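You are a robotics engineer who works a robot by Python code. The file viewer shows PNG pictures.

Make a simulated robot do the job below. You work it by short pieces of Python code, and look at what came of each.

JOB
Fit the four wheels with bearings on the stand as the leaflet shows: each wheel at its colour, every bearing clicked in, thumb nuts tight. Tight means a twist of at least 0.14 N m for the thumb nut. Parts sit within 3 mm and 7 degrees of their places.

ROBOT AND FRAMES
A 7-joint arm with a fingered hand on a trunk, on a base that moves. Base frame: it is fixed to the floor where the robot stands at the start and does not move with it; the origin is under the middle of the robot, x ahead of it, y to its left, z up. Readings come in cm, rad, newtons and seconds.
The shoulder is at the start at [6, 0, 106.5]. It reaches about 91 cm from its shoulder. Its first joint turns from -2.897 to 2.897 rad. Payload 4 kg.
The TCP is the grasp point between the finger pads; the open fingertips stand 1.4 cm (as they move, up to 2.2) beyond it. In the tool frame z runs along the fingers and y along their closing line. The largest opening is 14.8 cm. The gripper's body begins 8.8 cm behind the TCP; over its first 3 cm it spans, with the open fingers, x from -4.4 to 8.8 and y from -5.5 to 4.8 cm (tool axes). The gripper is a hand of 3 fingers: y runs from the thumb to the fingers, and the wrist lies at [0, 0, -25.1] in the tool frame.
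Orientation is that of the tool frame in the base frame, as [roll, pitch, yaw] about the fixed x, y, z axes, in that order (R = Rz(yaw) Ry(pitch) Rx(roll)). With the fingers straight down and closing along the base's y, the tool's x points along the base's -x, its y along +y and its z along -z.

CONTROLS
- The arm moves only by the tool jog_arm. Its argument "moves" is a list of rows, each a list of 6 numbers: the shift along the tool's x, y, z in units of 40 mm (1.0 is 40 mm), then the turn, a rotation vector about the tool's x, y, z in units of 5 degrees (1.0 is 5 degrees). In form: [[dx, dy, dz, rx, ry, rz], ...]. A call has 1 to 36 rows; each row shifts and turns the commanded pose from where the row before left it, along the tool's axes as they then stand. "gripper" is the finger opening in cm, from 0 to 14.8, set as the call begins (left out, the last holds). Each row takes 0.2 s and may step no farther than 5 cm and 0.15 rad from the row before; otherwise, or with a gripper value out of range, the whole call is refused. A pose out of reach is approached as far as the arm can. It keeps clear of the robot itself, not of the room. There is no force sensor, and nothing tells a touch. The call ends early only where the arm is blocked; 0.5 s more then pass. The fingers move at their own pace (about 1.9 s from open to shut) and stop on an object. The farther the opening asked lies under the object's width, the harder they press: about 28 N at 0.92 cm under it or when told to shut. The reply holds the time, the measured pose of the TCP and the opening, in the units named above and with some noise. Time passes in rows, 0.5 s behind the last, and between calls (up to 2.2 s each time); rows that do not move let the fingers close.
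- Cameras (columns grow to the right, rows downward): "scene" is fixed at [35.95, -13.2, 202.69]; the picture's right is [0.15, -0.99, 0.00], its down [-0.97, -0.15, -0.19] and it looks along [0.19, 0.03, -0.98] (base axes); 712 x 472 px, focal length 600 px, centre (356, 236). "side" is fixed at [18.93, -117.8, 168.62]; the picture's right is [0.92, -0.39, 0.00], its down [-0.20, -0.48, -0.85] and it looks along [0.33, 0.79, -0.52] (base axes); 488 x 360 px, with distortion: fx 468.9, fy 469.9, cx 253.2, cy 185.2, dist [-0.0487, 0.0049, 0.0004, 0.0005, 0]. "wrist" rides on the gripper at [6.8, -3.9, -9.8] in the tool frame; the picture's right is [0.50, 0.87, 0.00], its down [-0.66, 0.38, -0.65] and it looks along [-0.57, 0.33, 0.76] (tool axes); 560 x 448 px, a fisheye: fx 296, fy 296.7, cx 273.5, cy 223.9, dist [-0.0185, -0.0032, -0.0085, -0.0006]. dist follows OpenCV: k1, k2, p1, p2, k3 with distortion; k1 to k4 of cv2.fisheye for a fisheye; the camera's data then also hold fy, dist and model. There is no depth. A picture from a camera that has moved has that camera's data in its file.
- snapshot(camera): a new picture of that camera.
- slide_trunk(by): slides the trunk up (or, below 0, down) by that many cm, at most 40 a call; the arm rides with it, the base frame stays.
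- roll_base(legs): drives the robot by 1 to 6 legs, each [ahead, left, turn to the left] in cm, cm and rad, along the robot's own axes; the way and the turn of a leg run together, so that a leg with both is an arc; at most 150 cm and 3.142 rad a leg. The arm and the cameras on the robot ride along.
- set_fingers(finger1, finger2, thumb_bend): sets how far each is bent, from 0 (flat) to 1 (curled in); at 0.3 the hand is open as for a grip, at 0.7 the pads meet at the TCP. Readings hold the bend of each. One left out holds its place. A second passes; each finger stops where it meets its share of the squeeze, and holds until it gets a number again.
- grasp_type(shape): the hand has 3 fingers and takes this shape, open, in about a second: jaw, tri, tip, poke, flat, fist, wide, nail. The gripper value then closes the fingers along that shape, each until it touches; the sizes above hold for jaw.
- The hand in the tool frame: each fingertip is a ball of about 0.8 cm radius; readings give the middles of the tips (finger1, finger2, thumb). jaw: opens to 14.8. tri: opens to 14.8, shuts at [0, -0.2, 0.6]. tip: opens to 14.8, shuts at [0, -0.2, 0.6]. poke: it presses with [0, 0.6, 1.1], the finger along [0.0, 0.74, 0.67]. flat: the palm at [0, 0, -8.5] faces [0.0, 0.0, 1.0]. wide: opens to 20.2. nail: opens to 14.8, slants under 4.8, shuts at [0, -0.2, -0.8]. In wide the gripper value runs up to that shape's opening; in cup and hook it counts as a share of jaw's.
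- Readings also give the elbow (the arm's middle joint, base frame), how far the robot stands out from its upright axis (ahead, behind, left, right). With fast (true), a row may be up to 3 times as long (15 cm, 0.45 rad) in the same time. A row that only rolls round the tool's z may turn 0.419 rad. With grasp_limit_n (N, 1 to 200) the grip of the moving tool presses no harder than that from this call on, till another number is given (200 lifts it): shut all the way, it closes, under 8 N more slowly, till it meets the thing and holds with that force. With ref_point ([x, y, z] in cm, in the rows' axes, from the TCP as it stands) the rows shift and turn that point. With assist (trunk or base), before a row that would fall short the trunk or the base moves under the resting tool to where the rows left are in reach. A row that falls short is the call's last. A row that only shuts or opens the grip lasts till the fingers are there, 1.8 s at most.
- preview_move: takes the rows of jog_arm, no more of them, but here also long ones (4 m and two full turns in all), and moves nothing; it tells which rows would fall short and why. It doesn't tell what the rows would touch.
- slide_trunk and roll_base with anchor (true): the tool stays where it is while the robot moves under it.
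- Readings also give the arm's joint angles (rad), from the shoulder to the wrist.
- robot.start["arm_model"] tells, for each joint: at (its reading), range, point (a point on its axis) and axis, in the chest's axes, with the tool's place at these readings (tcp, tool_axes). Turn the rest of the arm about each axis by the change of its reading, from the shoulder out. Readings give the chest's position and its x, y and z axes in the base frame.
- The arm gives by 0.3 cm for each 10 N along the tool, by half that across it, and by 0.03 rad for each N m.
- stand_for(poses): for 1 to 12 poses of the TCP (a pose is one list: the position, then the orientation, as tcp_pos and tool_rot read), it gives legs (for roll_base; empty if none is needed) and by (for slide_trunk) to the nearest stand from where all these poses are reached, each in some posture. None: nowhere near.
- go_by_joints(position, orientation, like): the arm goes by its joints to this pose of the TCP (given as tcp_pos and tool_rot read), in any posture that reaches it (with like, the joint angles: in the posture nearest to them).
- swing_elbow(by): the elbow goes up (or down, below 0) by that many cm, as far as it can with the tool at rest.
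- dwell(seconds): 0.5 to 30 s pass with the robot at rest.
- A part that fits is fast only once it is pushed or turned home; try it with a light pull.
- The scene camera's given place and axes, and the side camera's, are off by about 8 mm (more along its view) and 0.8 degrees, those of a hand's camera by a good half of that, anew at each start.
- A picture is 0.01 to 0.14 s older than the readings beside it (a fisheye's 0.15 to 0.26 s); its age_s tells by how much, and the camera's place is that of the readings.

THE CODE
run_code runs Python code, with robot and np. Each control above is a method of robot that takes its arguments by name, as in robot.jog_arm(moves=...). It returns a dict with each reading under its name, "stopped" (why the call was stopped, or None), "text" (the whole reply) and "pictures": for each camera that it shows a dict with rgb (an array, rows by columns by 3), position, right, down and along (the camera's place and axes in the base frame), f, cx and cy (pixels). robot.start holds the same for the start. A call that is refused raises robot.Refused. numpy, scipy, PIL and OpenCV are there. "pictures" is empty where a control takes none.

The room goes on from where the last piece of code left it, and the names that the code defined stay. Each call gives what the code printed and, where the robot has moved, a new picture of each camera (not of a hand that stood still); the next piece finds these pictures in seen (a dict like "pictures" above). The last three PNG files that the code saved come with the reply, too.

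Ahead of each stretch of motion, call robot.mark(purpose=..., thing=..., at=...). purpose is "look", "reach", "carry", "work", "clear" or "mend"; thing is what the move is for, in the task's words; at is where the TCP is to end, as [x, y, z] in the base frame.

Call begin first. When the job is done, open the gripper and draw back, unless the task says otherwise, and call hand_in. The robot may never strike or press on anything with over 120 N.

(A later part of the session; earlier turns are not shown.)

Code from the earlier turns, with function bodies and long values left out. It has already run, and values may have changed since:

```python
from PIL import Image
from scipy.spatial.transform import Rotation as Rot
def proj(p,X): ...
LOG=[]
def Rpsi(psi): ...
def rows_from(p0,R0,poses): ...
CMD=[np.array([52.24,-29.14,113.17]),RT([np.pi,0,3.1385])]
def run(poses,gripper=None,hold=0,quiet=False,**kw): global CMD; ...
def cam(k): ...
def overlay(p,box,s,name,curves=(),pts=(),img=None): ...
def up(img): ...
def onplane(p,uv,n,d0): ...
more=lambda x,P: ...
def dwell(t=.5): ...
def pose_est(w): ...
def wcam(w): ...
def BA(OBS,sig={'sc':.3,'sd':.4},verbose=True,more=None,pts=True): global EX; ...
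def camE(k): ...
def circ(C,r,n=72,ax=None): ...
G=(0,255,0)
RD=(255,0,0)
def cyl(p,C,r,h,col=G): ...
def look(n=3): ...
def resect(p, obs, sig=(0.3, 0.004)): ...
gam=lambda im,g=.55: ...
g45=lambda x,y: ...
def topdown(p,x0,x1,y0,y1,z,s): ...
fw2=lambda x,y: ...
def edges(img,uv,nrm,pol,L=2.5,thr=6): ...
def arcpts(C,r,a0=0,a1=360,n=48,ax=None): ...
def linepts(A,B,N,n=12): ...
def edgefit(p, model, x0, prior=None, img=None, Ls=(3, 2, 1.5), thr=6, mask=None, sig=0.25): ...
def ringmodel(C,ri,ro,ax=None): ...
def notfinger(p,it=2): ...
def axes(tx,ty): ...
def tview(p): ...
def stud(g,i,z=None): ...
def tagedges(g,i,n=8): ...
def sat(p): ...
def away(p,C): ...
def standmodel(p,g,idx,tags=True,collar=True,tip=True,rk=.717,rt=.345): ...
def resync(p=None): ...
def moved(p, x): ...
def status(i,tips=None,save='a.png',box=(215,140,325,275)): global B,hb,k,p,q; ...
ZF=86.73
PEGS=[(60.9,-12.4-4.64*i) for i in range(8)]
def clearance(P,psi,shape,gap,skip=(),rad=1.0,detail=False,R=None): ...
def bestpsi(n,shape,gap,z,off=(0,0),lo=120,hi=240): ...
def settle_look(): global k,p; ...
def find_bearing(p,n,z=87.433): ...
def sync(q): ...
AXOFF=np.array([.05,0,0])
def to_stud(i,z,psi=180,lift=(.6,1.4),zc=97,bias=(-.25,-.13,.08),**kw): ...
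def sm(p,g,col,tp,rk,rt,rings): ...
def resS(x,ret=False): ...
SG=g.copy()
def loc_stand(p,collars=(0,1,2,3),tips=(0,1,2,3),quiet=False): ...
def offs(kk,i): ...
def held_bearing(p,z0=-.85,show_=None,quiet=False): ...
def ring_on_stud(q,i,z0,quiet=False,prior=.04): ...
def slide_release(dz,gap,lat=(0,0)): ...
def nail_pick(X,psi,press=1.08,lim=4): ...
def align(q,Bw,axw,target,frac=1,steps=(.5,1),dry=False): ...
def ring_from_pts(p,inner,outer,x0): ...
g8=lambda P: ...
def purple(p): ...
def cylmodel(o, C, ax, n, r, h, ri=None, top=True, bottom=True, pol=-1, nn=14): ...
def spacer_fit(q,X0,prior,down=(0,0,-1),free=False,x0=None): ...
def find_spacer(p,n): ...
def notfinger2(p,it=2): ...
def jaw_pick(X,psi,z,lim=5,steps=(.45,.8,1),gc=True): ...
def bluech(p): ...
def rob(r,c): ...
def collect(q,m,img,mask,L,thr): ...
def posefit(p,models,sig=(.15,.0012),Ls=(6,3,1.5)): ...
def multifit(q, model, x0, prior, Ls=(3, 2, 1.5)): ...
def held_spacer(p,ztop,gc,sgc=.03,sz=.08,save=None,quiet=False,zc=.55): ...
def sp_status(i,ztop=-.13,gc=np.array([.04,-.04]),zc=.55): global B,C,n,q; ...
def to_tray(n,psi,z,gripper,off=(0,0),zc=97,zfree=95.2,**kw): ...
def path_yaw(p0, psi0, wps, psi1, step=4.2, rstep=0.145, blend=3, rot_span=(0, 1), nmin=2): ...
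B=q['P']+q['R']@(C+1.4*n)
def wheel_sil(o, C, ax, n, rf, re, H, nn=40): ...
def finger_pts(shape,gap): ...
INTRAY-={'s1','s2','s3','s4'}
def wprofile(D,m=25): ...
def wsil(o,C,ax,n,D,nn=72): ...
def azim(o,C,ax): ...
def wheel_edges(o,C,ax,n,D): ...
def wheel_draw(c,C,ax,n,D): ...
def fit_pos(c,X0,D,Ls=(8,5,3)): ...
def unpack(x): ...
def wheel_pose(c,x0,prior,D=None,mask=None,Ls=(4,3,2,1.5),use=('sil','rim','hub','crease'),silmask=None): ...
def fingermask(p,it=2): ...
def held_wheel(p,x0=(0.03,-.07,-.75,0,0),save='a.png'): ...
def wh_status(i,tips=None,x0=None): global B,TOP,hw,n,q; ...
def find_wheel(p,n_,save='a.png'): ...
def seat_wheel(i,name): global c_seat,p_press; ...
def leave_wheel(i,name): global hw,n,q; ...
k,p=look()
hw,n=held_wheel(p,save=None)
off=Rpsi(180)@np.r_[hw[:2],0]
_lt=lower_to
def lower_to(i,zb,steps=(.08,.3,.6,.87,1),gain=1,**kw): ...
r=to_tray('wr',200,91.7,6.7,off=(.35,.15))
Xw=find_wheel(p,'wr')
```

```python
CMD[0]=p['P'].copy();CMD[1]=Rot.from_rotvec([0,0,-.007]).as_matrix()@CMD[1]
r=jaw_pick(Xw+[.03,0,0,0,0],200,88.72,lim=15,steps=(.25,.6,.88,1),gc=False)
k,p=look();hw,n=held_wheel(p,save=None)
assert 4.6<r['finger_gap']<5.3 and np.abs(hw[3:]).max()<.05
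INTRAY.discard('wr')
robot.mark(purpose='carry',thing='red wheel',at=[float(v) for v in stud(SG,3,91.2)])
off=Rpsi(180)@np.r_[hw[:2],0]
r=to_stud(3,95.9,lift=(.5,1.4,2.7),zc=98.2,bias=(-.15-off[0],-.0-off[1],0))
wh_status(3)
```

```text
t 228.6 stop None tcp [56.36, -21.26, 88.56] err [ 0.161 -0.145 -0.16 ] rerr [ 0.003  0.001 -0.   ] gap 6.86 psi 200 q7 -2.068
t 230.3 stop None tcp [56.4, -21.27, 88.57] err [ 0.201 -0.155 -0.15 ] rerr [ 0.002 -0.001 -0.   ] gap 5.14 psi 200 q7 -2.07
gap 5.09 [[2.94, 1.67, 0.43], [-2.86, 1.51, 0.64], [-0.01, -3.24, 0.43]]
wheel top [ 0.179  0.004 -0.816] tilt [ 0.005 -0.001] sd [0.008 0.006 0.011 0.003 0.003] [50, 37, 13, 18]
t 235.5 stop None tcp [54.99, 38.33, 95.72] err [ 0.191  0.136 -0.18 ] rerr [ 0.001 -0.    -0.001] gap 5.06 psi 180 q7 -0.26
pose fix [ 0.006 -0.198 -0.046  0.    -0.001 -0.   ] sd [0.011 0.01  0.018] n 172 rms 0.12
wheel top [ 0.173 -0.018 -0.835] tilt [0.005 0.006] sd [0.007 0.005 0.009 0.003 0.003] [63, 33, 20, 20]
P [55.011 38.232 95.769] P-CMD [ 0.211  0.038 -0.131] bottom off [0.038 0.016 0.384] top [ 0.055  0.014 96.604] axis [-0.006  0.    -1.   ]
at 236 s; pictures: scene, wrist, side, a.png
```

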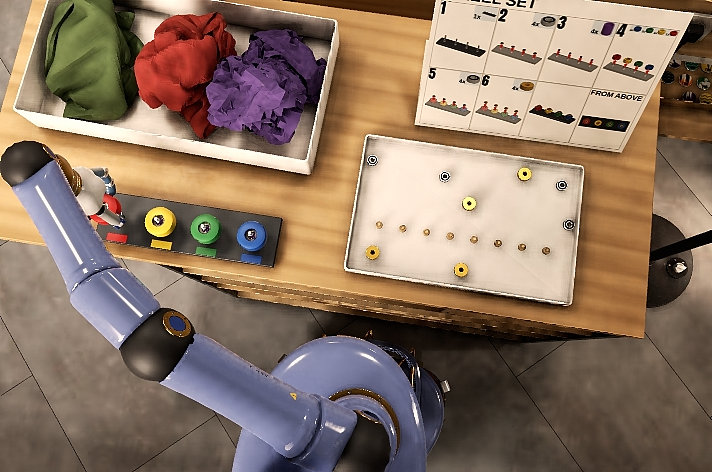

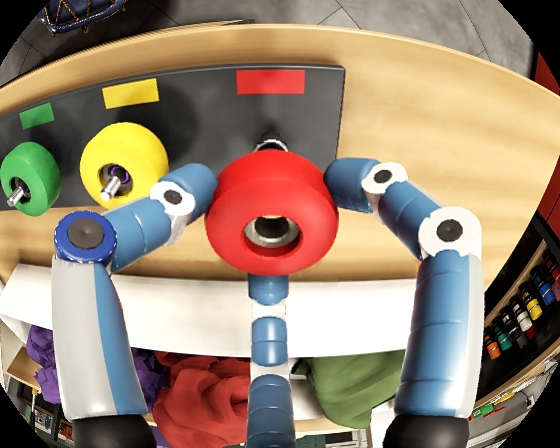

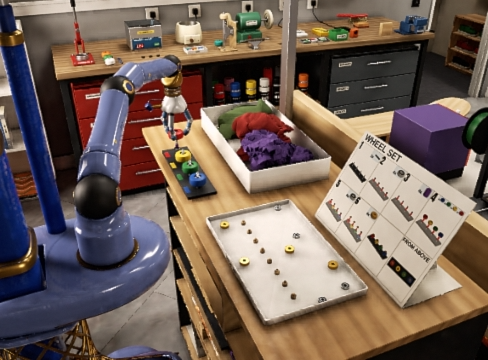

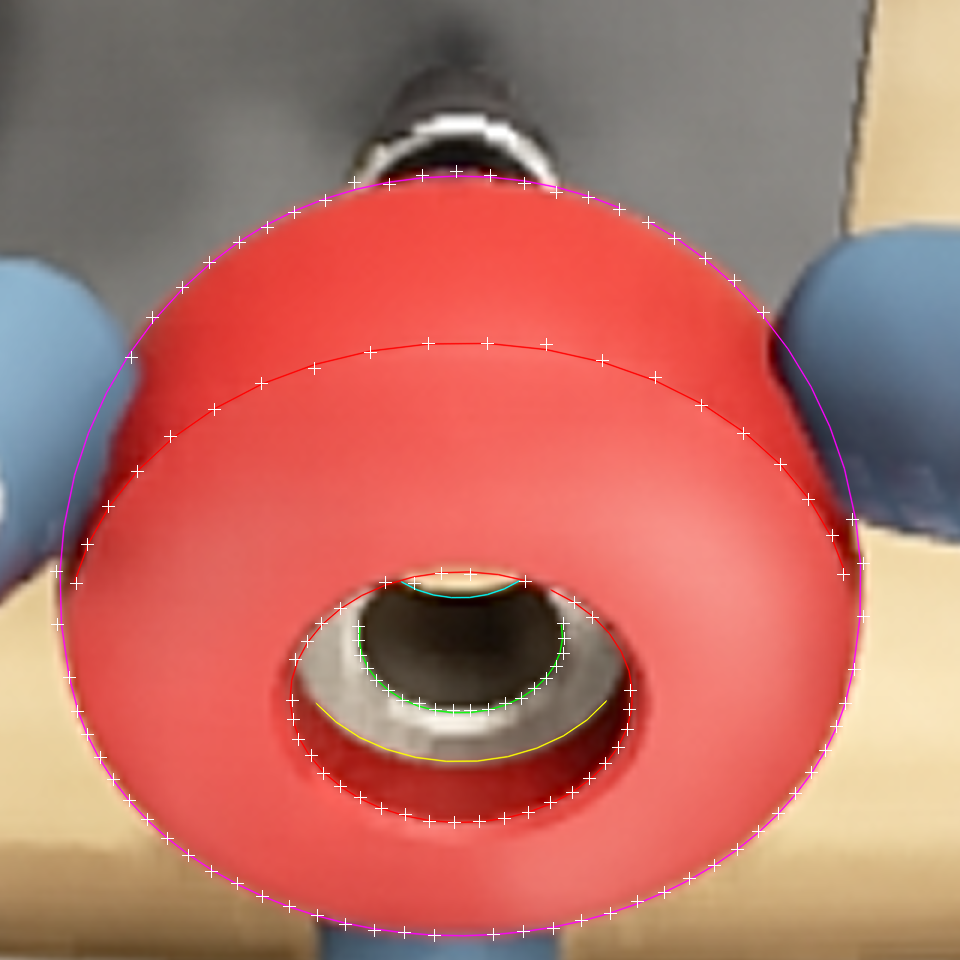

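```python
print(robot.preview_move(moves=rows_from(*CMD,[(CMD[0]-[0,0,3],CMD[1]),(CMD[0]-[0,0,5.8],CMD[1])]))['text'][:300])
seat_wheel(3,'red wheel')
```

```text
every row is in reach
fingertips at the last pose, as now bent (base frame): [[53.2, 41.1, 89.6], [58.2, 38.1, 89.5], [53.4, 35.4, 89.6]]
t 237.4 stop None tcp [54.96, 38.25, 92.82] err [-0.012  0.034  0.123] rerr [ 0.002 -0.001 -0.001] gap 5.07 psi 180 q7 -0.278
pose fix [ 0.076 -0.109 -0.017  0.    -0.     0.   ] sd [0.009 0.009 0.02 ] n 131 rms 0.08
wheel top [ 0.167 -0.005 -0.835] tilt [0.005 0.005] sd [0.007 0.005 0.009 0.003 0.003] [61, 34, 16, 19]
P [54.959 38.123 92.835] P-CMD [-0.013 -0.093  0.138] bottom off [-0.001 -0.087 -2.55 ] top [ 0.015 -0.086 93.67 ] axis [-0.006 -0.    -1.   ]
t 239.7 stop None tcp [55.11, 38.26, 90.92] err [ 0.137 -0.021  0.911] rerr [ 0.01  -0.004  0.001] gap 5.2 psi 180 q7 -0.302
pose fix [-0.076 -0.212  0.002  0.    -0.    -0.   ] sd [0.008 0.008 0.017] n 111 rms 0.12
wheel top [ 0.176  0.062 -0.987] tilt [0.015 0.007] sd [0.006 0.005 0.009 0.003 0.003] [63, 28, 20, 19]
P [55.017 38.121 90.919] P-CMD [ 0.044 -0.161  0.909] bottom off [ 0.068 -0.037 -4.313] top [ 0.097 -0.033 91.907] axis [-0.011 -0.002 -1.   ]
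t 241.1 stop None tcp [55.03, 38.33, 91.47] err [0.057 0.049 0.091] rerr [ 0.001 -0.002  0.002] gap 5.15 psi 180 q7 -0.295
pose fix [ 0.006 -0.166  0.017  0.001 -0.    -0.   ] sd [0.008 0.008 0.018] n 119 rms 0.15
wheel top [ 0.178  0.046 -0.902] tilt [0.013 0.007] sd [0.007 0.005 0.009 0.003 0.003] [62, 29, 17, 17]
P [54.997 38.124 91.538] P-CMD [ 0.024 -0.158  0.159] bottom off [ 0.038 -0.052 -3.779] top [ 0.068 -0.037 92.441] axis [-0.011 -0.005 -1.   ]
at 242 s; pictures: scene, wrist, side, a.png, b.png
```

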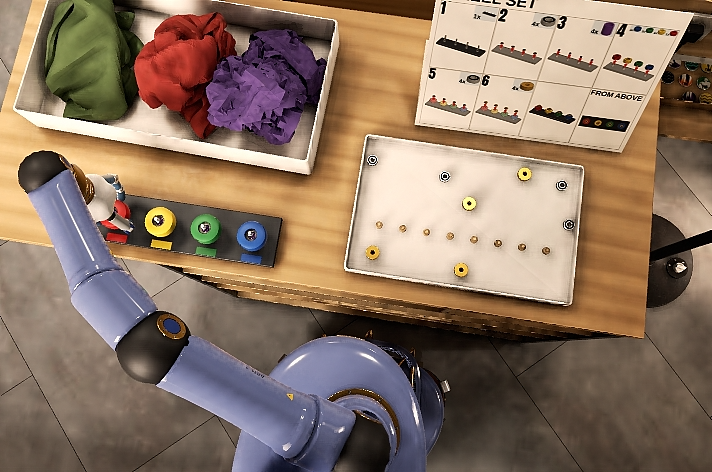

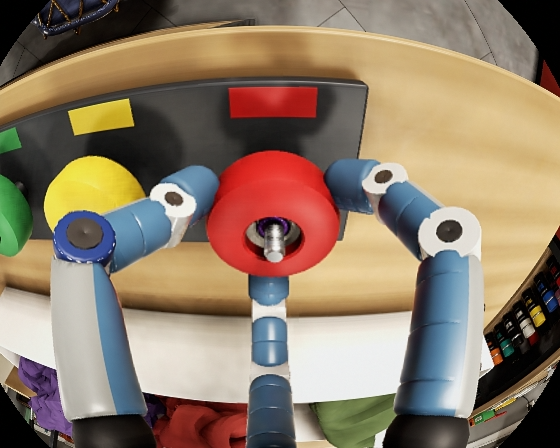

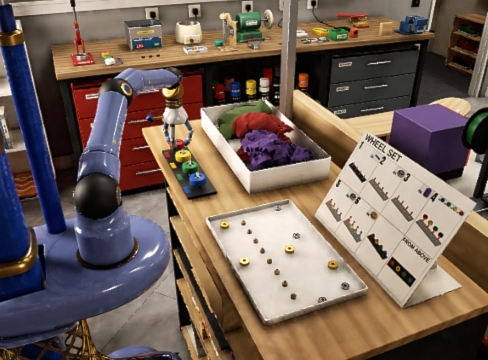

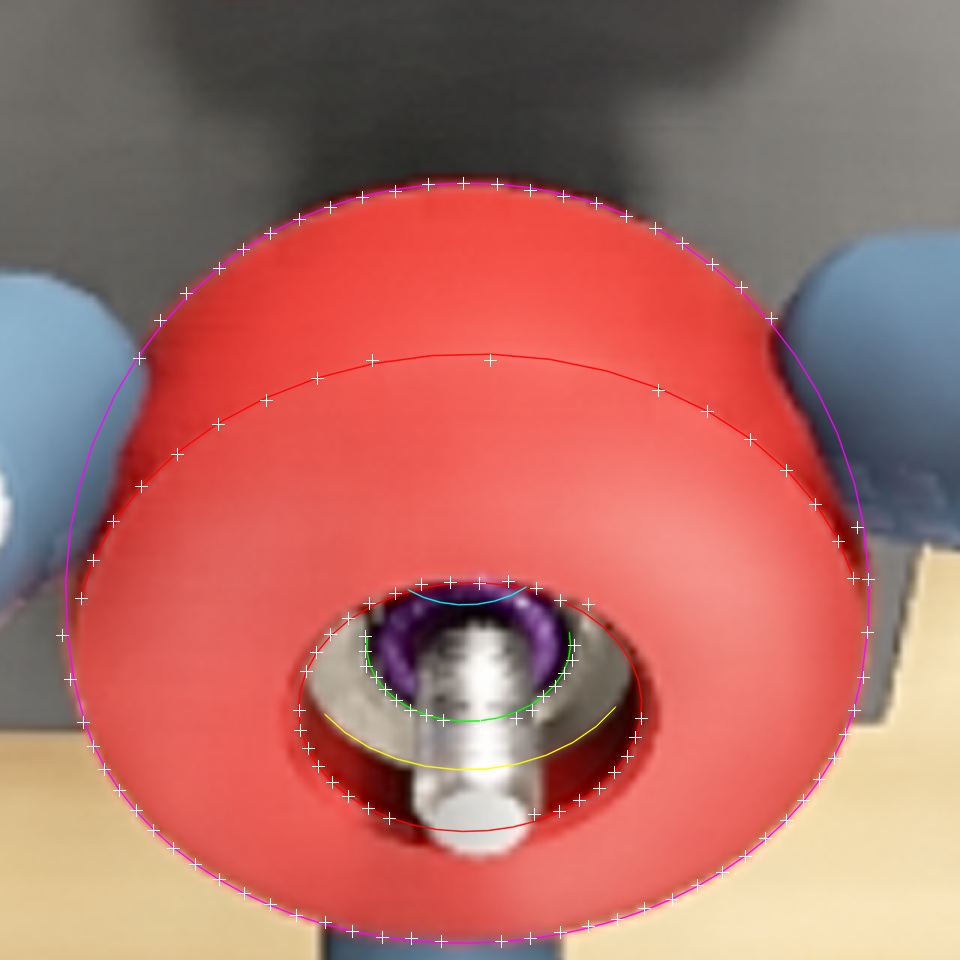

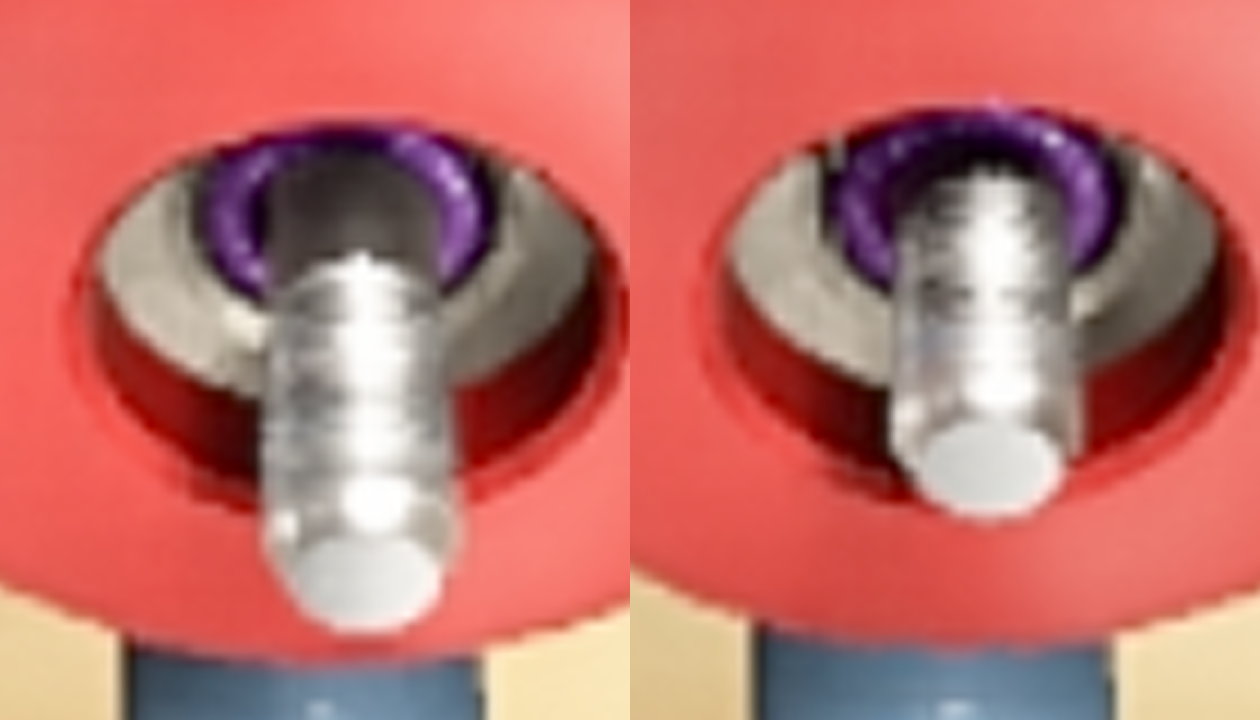

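```python
leave_wheel(3,'red wheel')
k,p=look(8);q=loc_stand(p,tips=[3]);hw,n=held_wheel(p,hw,save=None)
W0=q['P']+q['R']@hw[:3];print(W0)
S0=stud(SG,3,0)
xs,inf=edgefit(q,lambda x:[(arcpts([W0[0],W0[1],x[0]],x[1],70,290,30),-1)],[91.3,.58],img=purple(p),thr=4,Ls=(2,1.5,1.2));print('spacer outer',xs,inf['n'],inf['rms'])
cv=[(proj(q,circ([W0[0],W0[1],91.33],r_)),G) for r_ in(.42,.6)]+[(proj(q,circ([W0[0],W0[1],91.22],r_)),(255,255,0)) for r_ in(.7,1.12)]+[(proj(q,circ([W0[0],W0[1],91.95],r_)),(0,255,255)) for r_ in(1.2,)]+[(proj(q,circ(stud(SG,3,SG[6]),.33)),RD)]
Image.fromarray(np.hstack([overlay(q,(235,205,310,290),9,None,img=gam(p['rgbf'],.7),curves=c_) for c_ in([],cv)])).save('a.png')
```

```text
t 242.3 stop None tcp [55.07, 38.27, 91.08] err [ 0.097 -0.011  0.321] rerr [ 0.001 -0.002  0.002] gap 5.15 psi 180 q7 -0.295
t 243.5 stop None tcp [55.06, 38.3, 91.04] err [0.087 0.019 0.281] rerr [ 0.001 -0.002  0.002] gap 6.81 psi 180 q7 -0.293
pose fix [-0.032 -0.186 -0.038  0.    -0.     0.   ] sd [0.008 0.006 0.012] n 127 rms 0.14
wheel top [ 0.167  0.001 -0.892] tilt [0.008 0.005] sd [0.007 0.005 0.009 0.003 0.003] [70, 29, 18, 16]
top [ 0.124 -0.034 91.912] axis [-0.007 -0.003 -1.   ]
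pose fix [-0.032 -0.186 -0.039  0.    -0.     0.   ] sd [0.008 0.006 0.012] n 127 rms 0.14
wheel top [ 0.166  0.001 -0.89 ] tilt [0.008 0.005] sd [0.007 0.005 0.009 0.003 0.003] [71, 29, 18, 16]
[54.871 38.254 91.91 ]
spacer outer [91.242  0.661] 28 0.4557953055279908
at 244 s; pictures: scene, wrist, side, a.png
```

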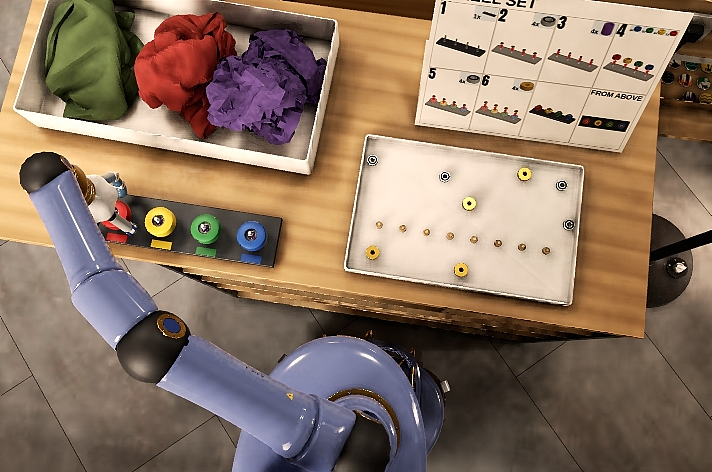

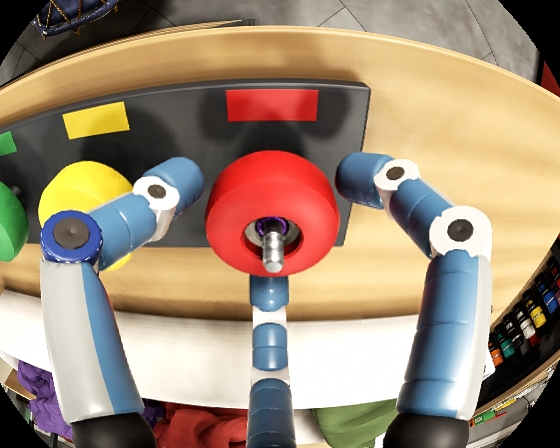

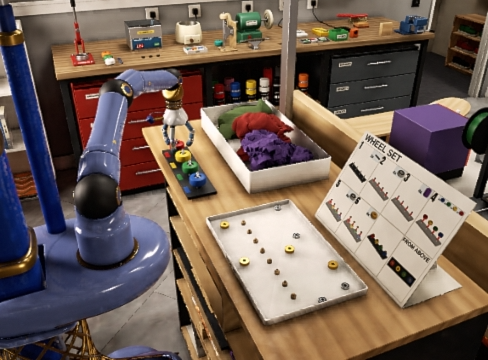

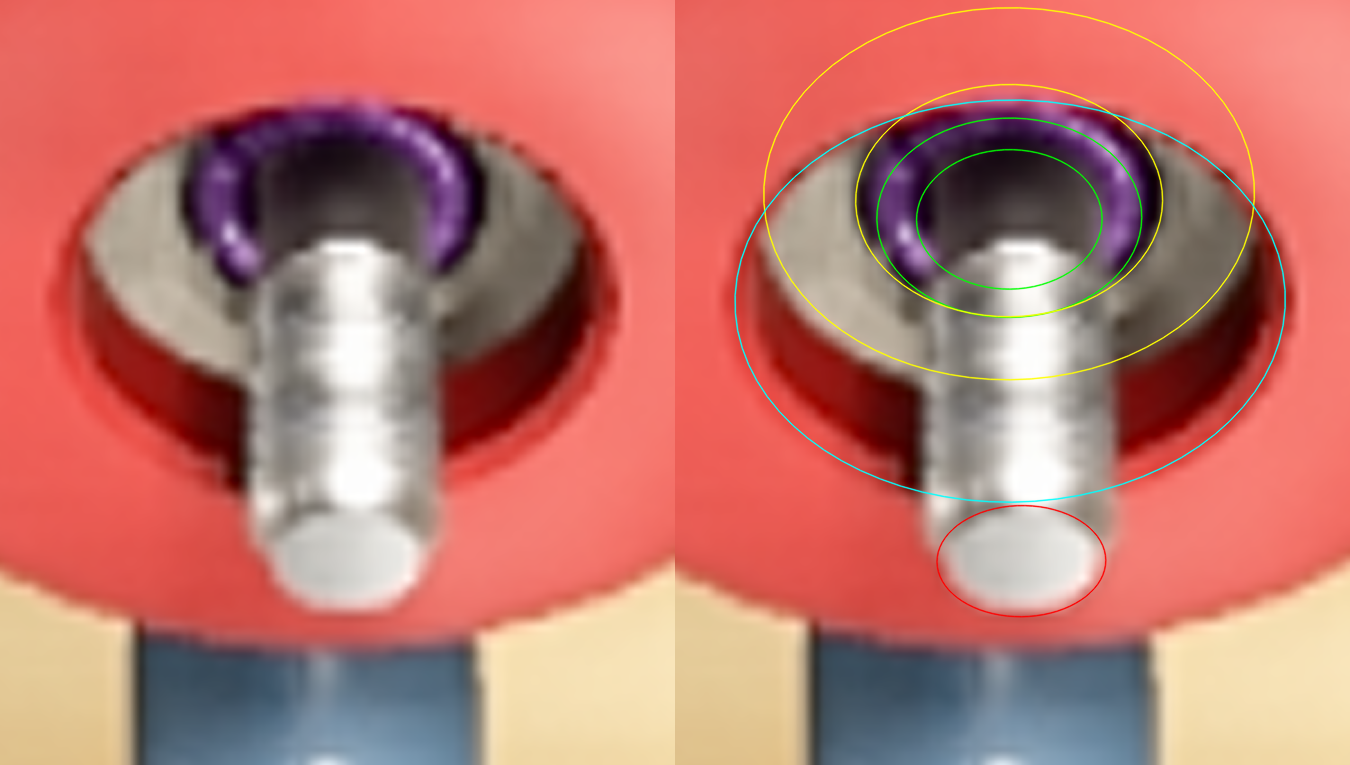

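```python
CMD[0]=q['P'].copy()
c0=CMD[0].copy()
run([(c0+[0,0,z_],CMD[1]) for z_ in(1.2,3.4,5.2,5.9)])
robot.mark(purpose='reach',thing='upper bearing',at=[72.86,-23.86,86.4])
r=robot.grasp_type(shape='nail');print(r['shape'],r['finger_gap'])
print(bestpsi('b3','nail',3.2,86.4))
r=to_tray('b3',180,89.5,3.2,off=(0,0))
settle_look();X,inf=find_bearing(p,'b3')
u=proj(p,X)[0].astype(int);overlay(p,(u[0]-70,u[1]-60,u[0]+70,u[1]+70),6,'a.png',img=gam(p['rgbf'],.7),pts=[(e,G) for e in inf['E']]);
```

```text
t 244.7 stop None tcp [55.02, 38.2, 96.97] err [0.004 0.029 0.05 ] rerr [ 0.003 -0.003  0.002] gap 6.74 psi 180 q7 -0.257
nail 14.01
(120, np.float64(2.35), 'wallB', [120, 125, 130, 135, 140, 145, 150, 155, 160, 200, 205, 210, 215, 220, 225, 230, 235])
t 249.7 stop None tcp [72.7, -23.8, 89.1] err [-0.162  0.058 -0.4  ] rerr [0.002 0.    0.001] gap 3.22 psi 180 q7 -1.642
bearing b3 [ 72.878 -23.694  87.454] vs map [0.016 0.164 0.02 ] rms 0.14 95 rel [ 0.187  0.01  -1.652]
at 250 s; pictures: scene, wrist, side, a.png
```

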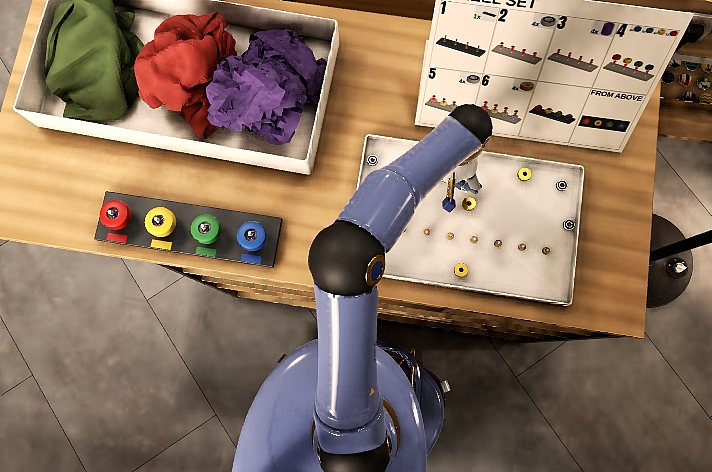

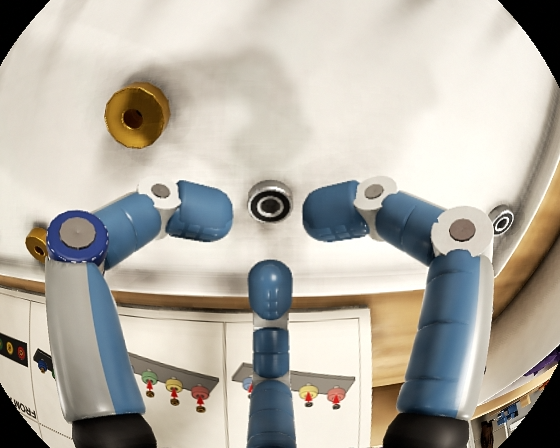

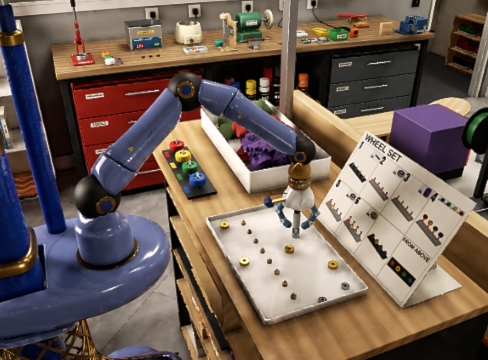

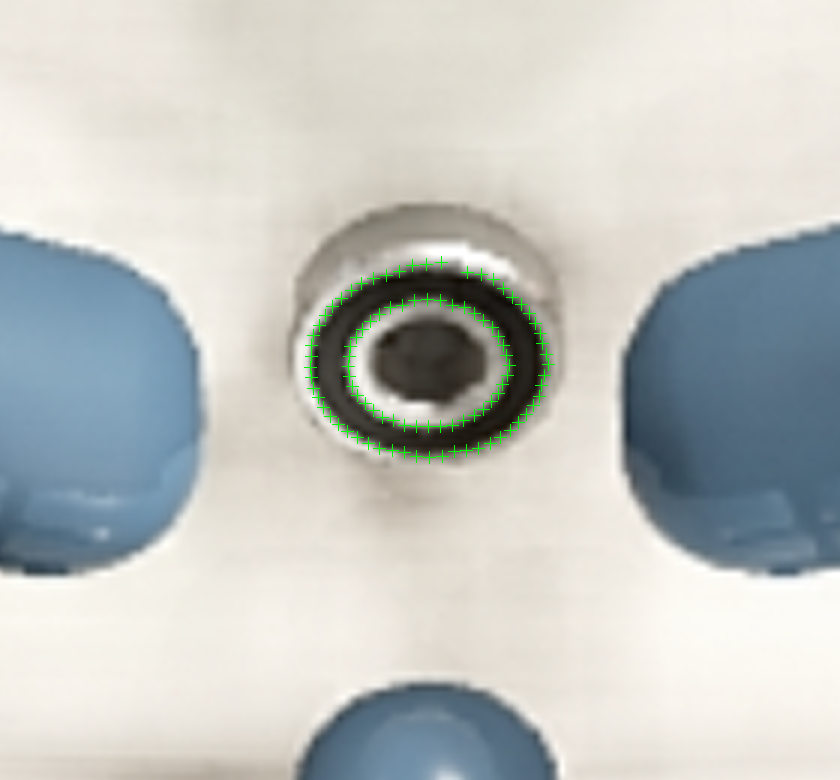

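```python
print(clearance([*X[:2],86.4],180,'nail',3.2,('b3',),rad=.85,detail=True))
CMD[0]=p['P'].copy()
r=nail_pick(X,180)
k,p=look();hb=held_bearing(p)
assert 1.8<r['finger_gap']<2.3
INTRAY.discard('b3')
robot.mark(purpose='carry',thing='upper bearing',at=[float(v) for v in stud(SG,3,92.2)])
r=to_stud(3,94.4,bias=(-.1,0,.08))
dwell();status(3)
```

```text
[(np.float64(0.16), 'wallB'), (np.float64(0.77), 'n3'), (np.float64(8.12), 'peg3'), (np.float64(8.13), 'peg1')]
t 251.2 stop None tcp [73.13, -23.7, 86.47] err [ 0.252 -0.006  0.096] rerr [ 0.003 -0.003 -0.001] gap 3.22 psi 180 q7 -1.663
t 252.4 stop None tcp [73.12, -23.7, 86.49] err [ 0.242 -0.006  0.116] rerr [ 0.001 -0.002 -0.001] gap 1.9 psi 180 q7 -1.663
gap 1.79
held [ 0.109 -0.13  -0.881  0.005  0.01  -0.003] sd [0.05  0.027 0.061 0.009 0.013 0.003] rms 0.12 63
Traceback (most recent call last):
  File "code107", line 5, in <module>
    assert 1.8<r['finger_gap']<2.3
           ^^^^^^^^^^^^^^^^^^^^^^^
AssertionError
at 253 s; pictures: scene, wrist, side
```

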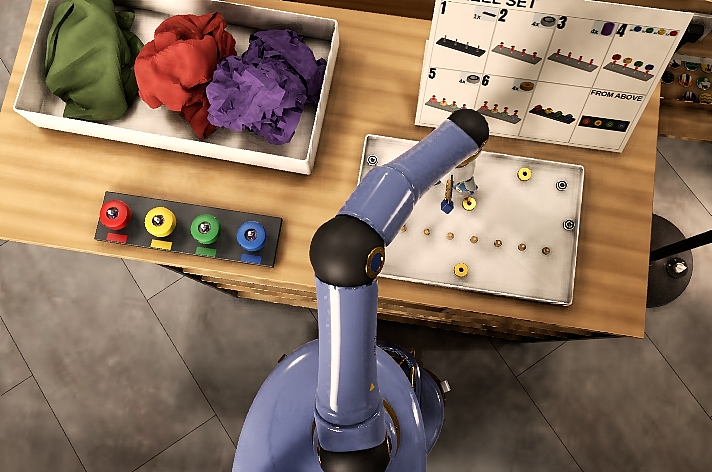

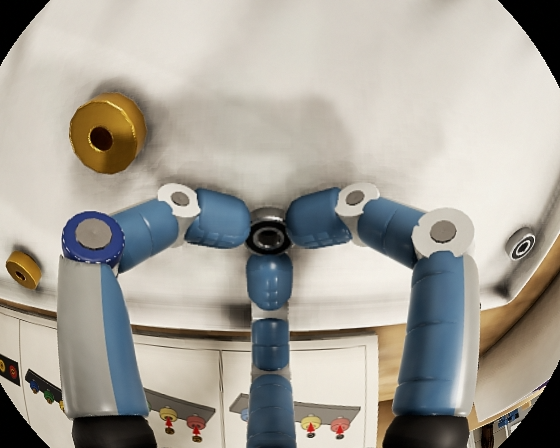

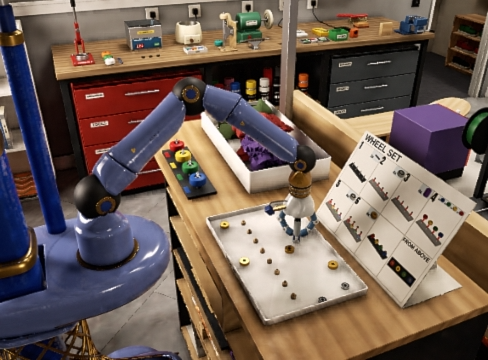

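```python
for d in LOG:
    if d.get('shape')=='nail' and d['finger_gap']<2.3 and (d['tcp_pos'][2]<87 or 94<d['tcp_pos'][2]<95.5): print(d['clock'],d['tcp_pos'],np.round(d['cmd'][0][2],2),d['finger_gap'],d['fingertips'])
k,p=look(5)
Image.fromarray(np.hstack([overlay(c,(215,185,325,285),6,None,img=gam(c['rgbf'],.7)) for c in(cam('w12'),cam('w29'),p)])).save('a.png')
```

```text
22.9 [70.02, -36.57, 86.42] 86.4 2.05 [[1.43, 0.92, -0.77], [-1.51, 0.9, -0.8], [-0.02, -1.68, -0.82]]
23.4 [70.18, -36.66, 86.26] 86.4 2.0 [[1.33, 0.75, -0.84], [-1.38, 0.72, -0.87], [-0.03, -1.71, -0.83]]
44.5 [55.21, 20.73, 94.22] 94.4 1.7 [[1.42, 0.7, -0.97], [-1.41, 0.86, -0.77], [0.03, -1.73, -0.85]]
45.0 [55.22, 20.71, 94.23] 94.4 1.7 [[1.42, 0.7, -0.97], [-1.41, 0.86, -0.77], [0.03, -1.73, -0.85]]
58.5 [65.66, -44.83, 86.39] 86.23 1.91 [[1.53, 0.78, -0.84], [-1.48, 0.83, -0.79], [0.02, -1.77, -0.75]]
63.7 [54.88, 29.24, 94.34] 94.18 1.79 [[1.41, 0.7, -0.92], [-1.42, 0.79, -0.95], [0.03, -1.72, -0.88]]
64.2 [54.88, 29.24, 94.37] 94.18 1.79 [[1.41, 0.7, -0.92], [-1.42, 0.79, -0.95], [0.03, -1.72, -0.88]]
75.6 [67.3, -10.2, 86.34] 86.29 2.1 [[1.5, 0.88, -0.8], [-1.67, 0.89, -0.79], [0.04, -1.75, -0.76]]
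76.1 [67.31, -10.19, 86.26] 86.29 2.02 [[1.33, 0.81, -0.92], [-1.49, 0.9, -0.91], [0.03, -1.76, -0.92]]
80.5 [54.73, 38.56, 94.36] 94.05 1.84 [[1.36, 0.66, -0.95], [-1.45, 0.81, -0.9], [0.03, -1.76, -0.92]]
81.0 [54.74, 38.56, 94.37] 94.05 1.84 [[1.36, 0.66, -0.95], [-1.45, 0.81, -0.9], [0.03, -1.76, -0.92]]
252.4 [73.12, -23.7, 86.49] 86.37 1.9 [[1.51, 0.79, -0.94], [-1.42, 0.82, -0.85], [0.08, -1.82, -0.88]]
252.9 [73.12, -23.72, 86.52] 86.37 1.79 [[1.4, 0.81, -0.75], [-1.37, 0.78, -0.84], [-0.04, -1.74, -0.75]]
at 253 s; pictures: a.png
```

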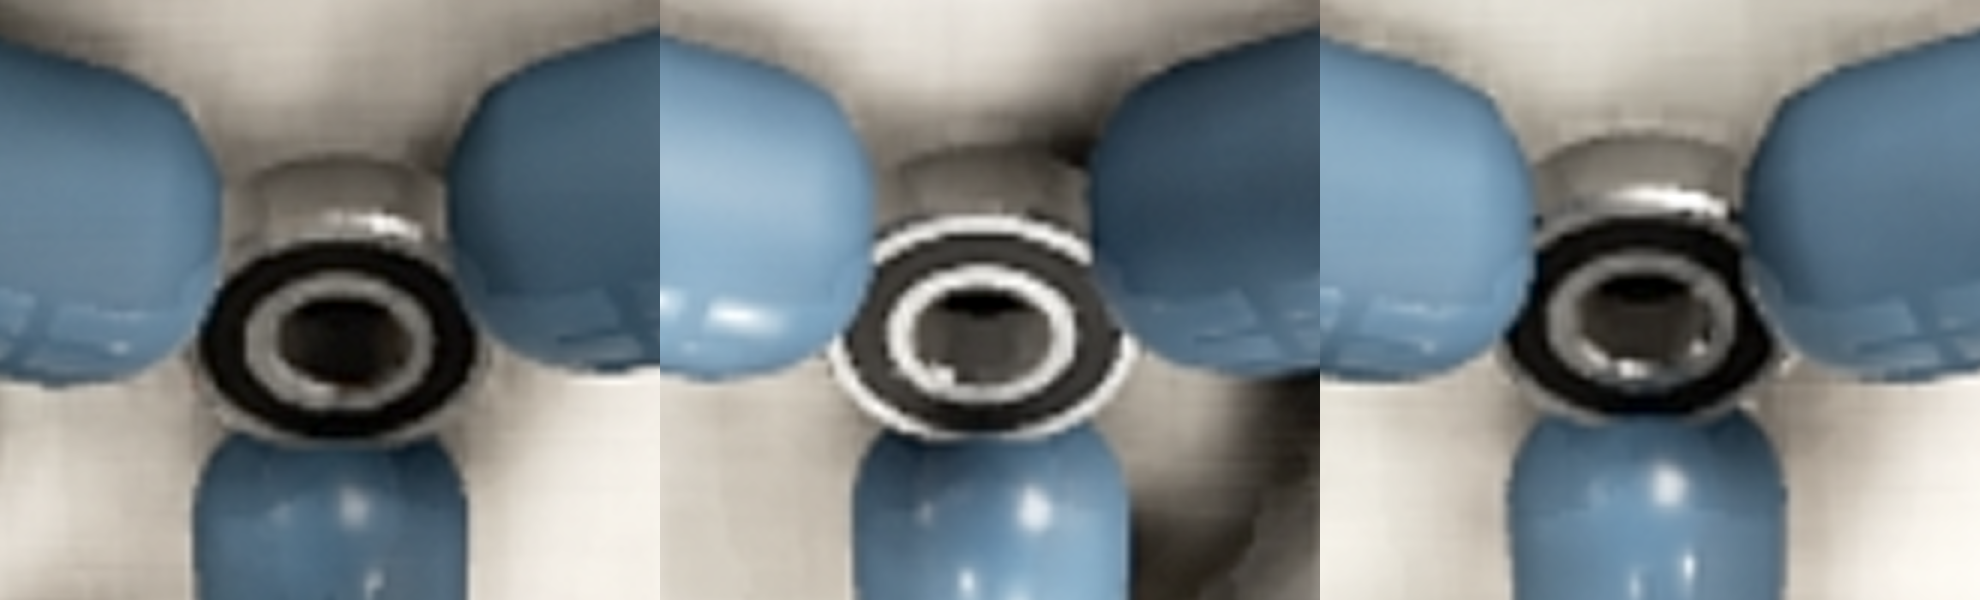

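```python
INTRAY.discard('b3')
robot.mark(purpose='carry',thing='upper bearing',at=[float(v) for v in stud(SG,3,92.2)])
r=to_stud(3,94.3,bias=(-.2,0,0))
dwell();status(3)
```

```text
t 257.6 stop None tcp [54.73, 38.24, 94.53] err [ 0.134 -0.047  0.23 ] rerr [-0.001 -0.001 -0.001] gap 1.74 psi 180 q7 -0.271
pose fix [ 0.031 -0.107 -0.065  0.    -0.     0.   ] sd [0.011 0.01  0.022] n 144 rms 0.10
held [ 0.116 -0.232 -0.578 -0.125 -0.171  0.001] sd [0.058 0.032 0.074 0.017 0.02  0.003] rms 0.16 64
P [54.826 38.184 94.493] P-CMD [ 0.23  -0.103  0.193] bottom off [-0.007 -0.231  0.977] top off [-0.137 -0.246  1.583] axis [ 0.21   0.024 -0.977]
at 258 s; pictures: scene, wrist, side, a.png
```

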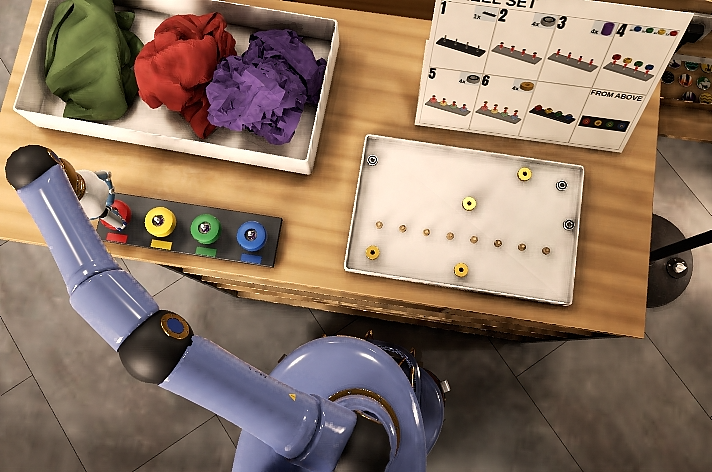

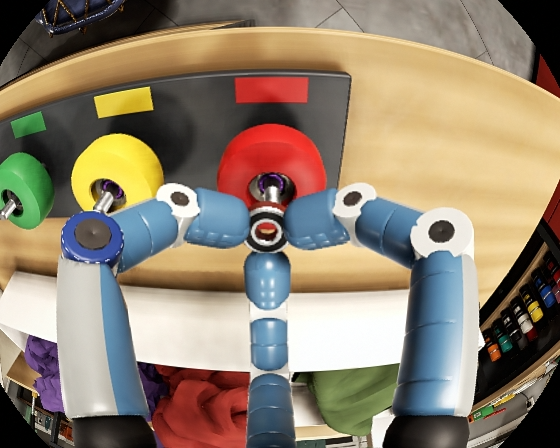

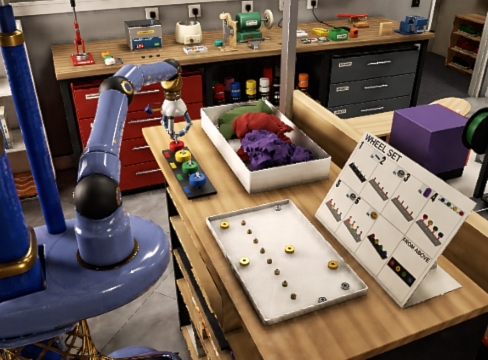

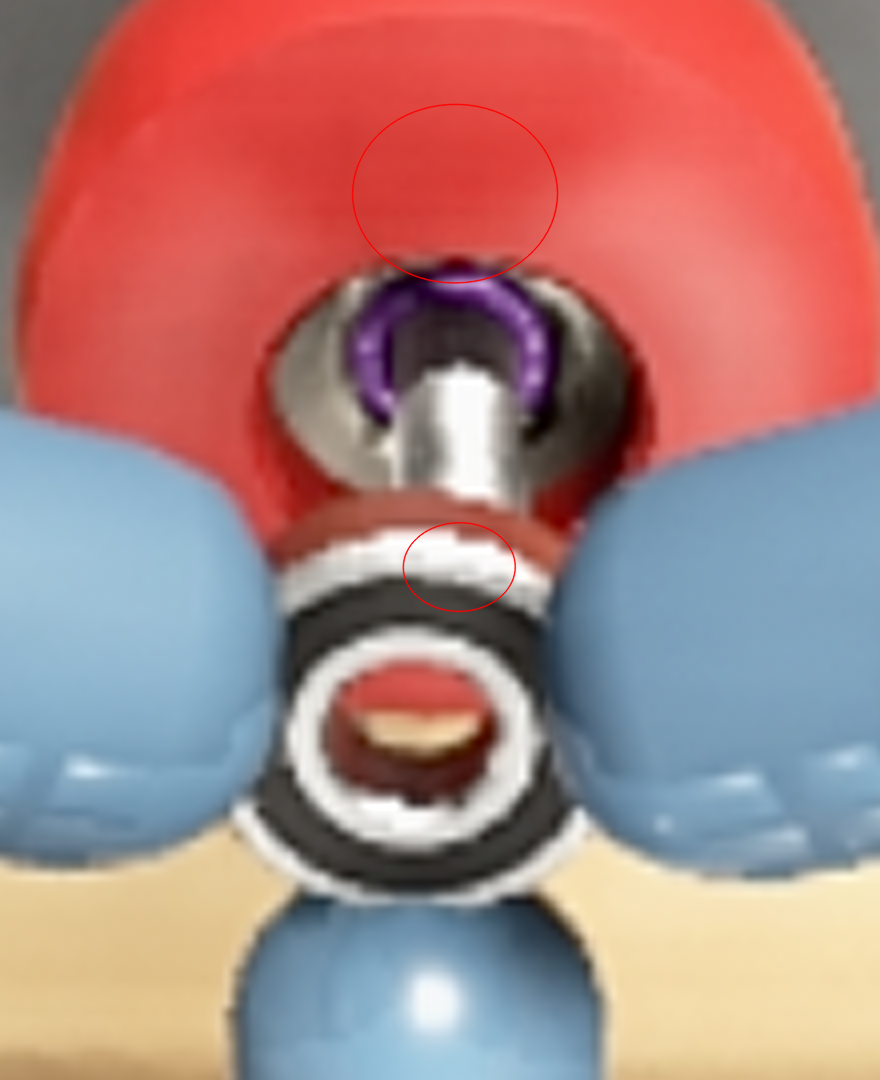

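```python
def baxis(): return q['R']@axes(hb[3],hb[4])[1]
CMD[0]=q['P'].copy()
tgt=stud(SG,3,SG[6])+AXOFF+[0,0,.25]
t_=align(q,B,baxis(),tgt,frac=.9,dry=True);print(t_)
assert 'every row' in t_
r=align(q,B,baxis(),tgt,frac=.9,steps=(.3,.7,1))
dwell();status(3)
```

```text
every row is in reach
fingertips at the last pose, as now bent (base frame): [[54.1, 39.7, 90.9], [56.5, 38.3, 90.3], [54.1, 37.0, 90.8]]
t 259.0 stop None tcp [54.83, 38.33, 93.73] err [-0.057 -0.086 -0.016] rerr [-0.001 -0.003  0.001] gap 1.69 psi 180 q7 -0.218
pose fix [-0.074 -0.254 -0.06  -0.    -0.     0.001] sd [0.01  0.01  0.023] n 144 rms 0.12
held [-0.883  0.34   0.442 -0.003  0.092 -0.044] sd [0.105 0.063 0.127 0.024 0.021 0.006] rms 0.18 45
P [54.801 38.209 93.703] P-CMD [-0.085 -0.207 -0.043] bottom off [ 0.727 -0.219 -0.989] top off [ 0.891 -0.235 -0.391] axis [-0.263  0.027 -0.964]
at 260 s; pictures: scene, wrist, side, a.png
```

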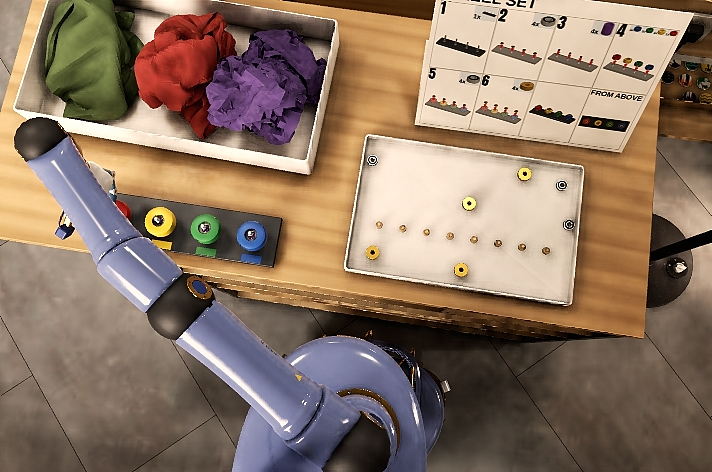

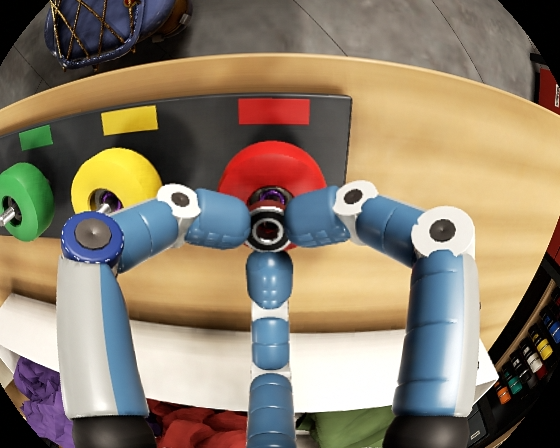

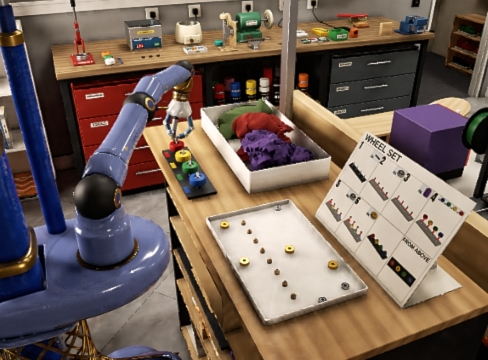

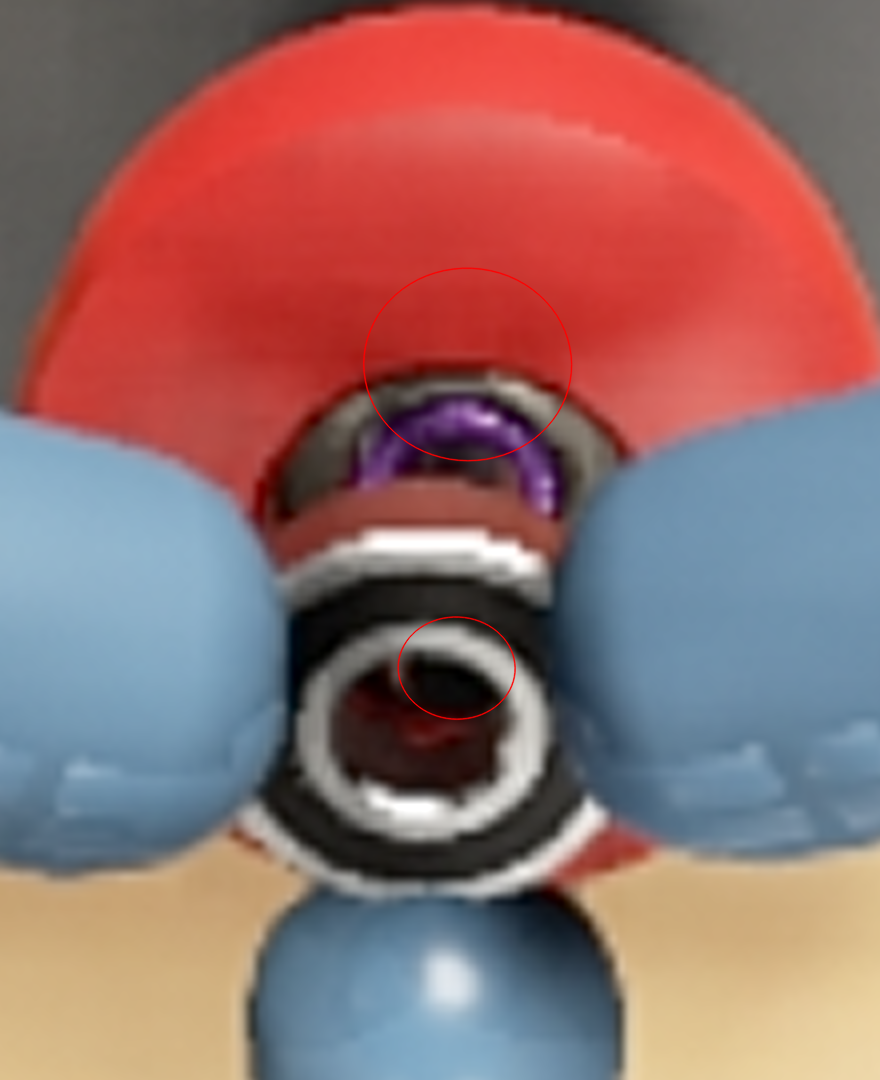

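```python
def held_bearing2(p,x0,save=None,quiet=False):
    t=tview(p);m=fingermask(p,2);x0=np.array(x0,float)
    def model(x):
        ax,n=axes(x[3],x[4]);return ringmodel(x[:3],.617+x[5],.918-x[5],ax)
    best=None
    for dx,dy in((0,0),(.12,0),(-.12,0),(0,.12),(0,-.12)):
        x,inf=edgefit(t,model,x0+[dx,dy,0,0,0,0],prior=lambda x:np.r_[(x[2]+.75)/.25,x[3]/.3,x[4]/.3,x[5]/.01,(x[0]-.03)/.15,(x[1]+.1)/.15],mask=m,Ls=(4,3,2,1.5),thr=10)
        sc=(np.abs(inf['res'])<.35).sum()
        if best is None or sc>best[0]: best=(sc,x,inf)
    sc,x,inf=best
    if not quiet: print('held',x,'sd',inf['sd'].round(3),'rms %.2f'%inf['rms'],inf['n'],sc)
    return x,inf
def status(i,tips=None,save='a.png',box=(225,170,315,270),new=True):
    global p,q,hb,B,k
    if new: k,p=look(4)
    q=loc_stand(p,tips=[j for j in range(4) if j!=i] if tips is None else tips)
    hb,inf=held_bearing2(p,hb)
    ax,n=axes(hb[3],hb[4]);B=q['P']+q['R']@(hb[:3]+.62*n);S1=stud(SG,i,SG[6])+AXOFF
    print('P',q['P'],'P-CMD',q['P']-CMD[0],'bottom off',B-S1,'top off',q['P']+q['R']@hb[:3]-S1,'axis',q['R']@n)
    t=tview(p)
    if save: overlay(p,box,9,save,img=gam(p['rgbf'],.7),pts=[(e,G) for e in inf['E']],curves=[(proj(q,circ(stud(SG,i,SG[6]),.31)),RD),(proj(t,circ(hb[:3]+.62*n,.41,ax=ax)),(0,255,255)),(proj(t,circ(hb[:3]+.62*n,1.1,ax=ax)),(0,255,255))])
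hb=np.array([0.116,-0.232,-0.578,-0.125,-0.171,0.])
status(3)
```

```text
pose fix [-0.074 -0.254 -0.06   0.    -0.     0.001] sd [0.01  0.01  0.023] n 144 rms 0.12
held [ 0.173 -0.204 -0.567 -0.09  -0.171  0.   ] sd [0.054 0.03  0.068 0.016 0.02  0.003] rms 0.15 63 61
P [54.801 38.209 93.703] P-CMD [-0.085 -0.207 -0.043] bottom off [-0.132 -0.174  0.202] top off [-0.135 -0.156  0.821] axis [ 0.005 -0.029 -1.   ]
at 260 s; pictures: a.png
```

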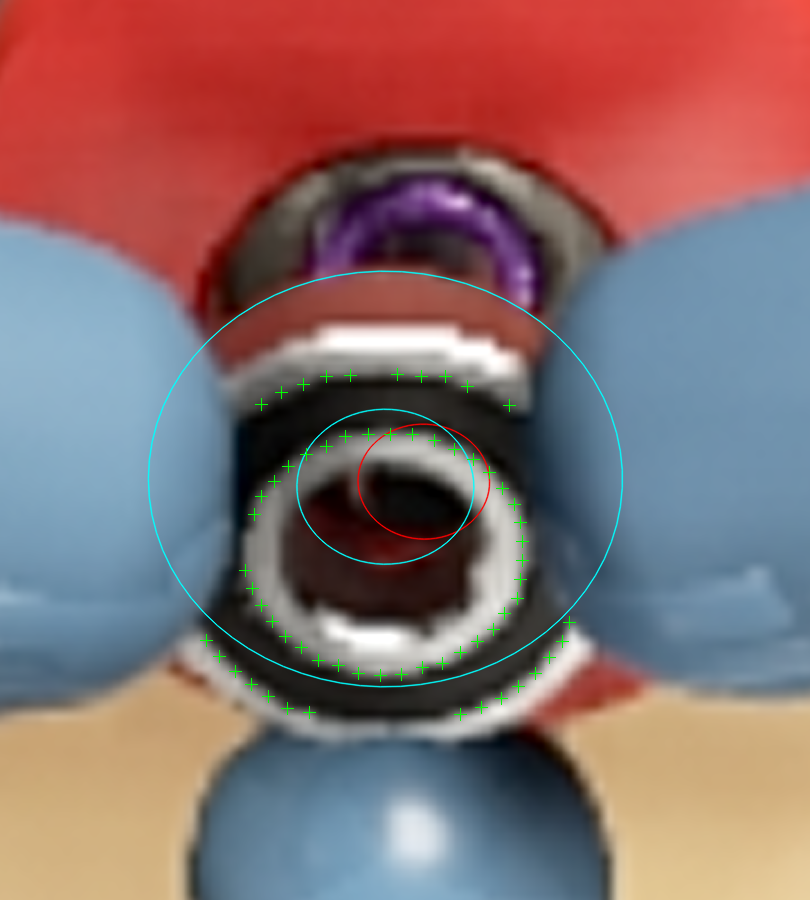

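```python
run([(CMD[0]+[.1,.14,-.1],CMD[1])])
dwell();status(3)
```

```text
t 260.1 stop None tcp [55.09, 38.42, 93.71] err [ 0.103 -0.136  0.064] rerr [ 0.    -0.001  0.001] gap 1.67 psi 180 q7 -0.206
pose fix [-0.12  -0.139 -0.007  0.    -0.     0.   ] sd [0.01  0.01  0.023] n 144 rms 0.11
held [ 0.116 -0.19  -0.537 -0.063 -0.158  0.   ] sd [0.052 0.028 0.066 0.015 0.019 0.003] rms 0.12 57 55
P [54.928 38.377 93.723] P-CMD [-0.059 -0.18   0.077] bottom off [ 0.029 -0.033  0.183] top off [ 0.041 -0.005  0.802] axis [-0.02  -0.045 -0.999]
at 261 s; pictures: scene, wrist, side, a.png
```

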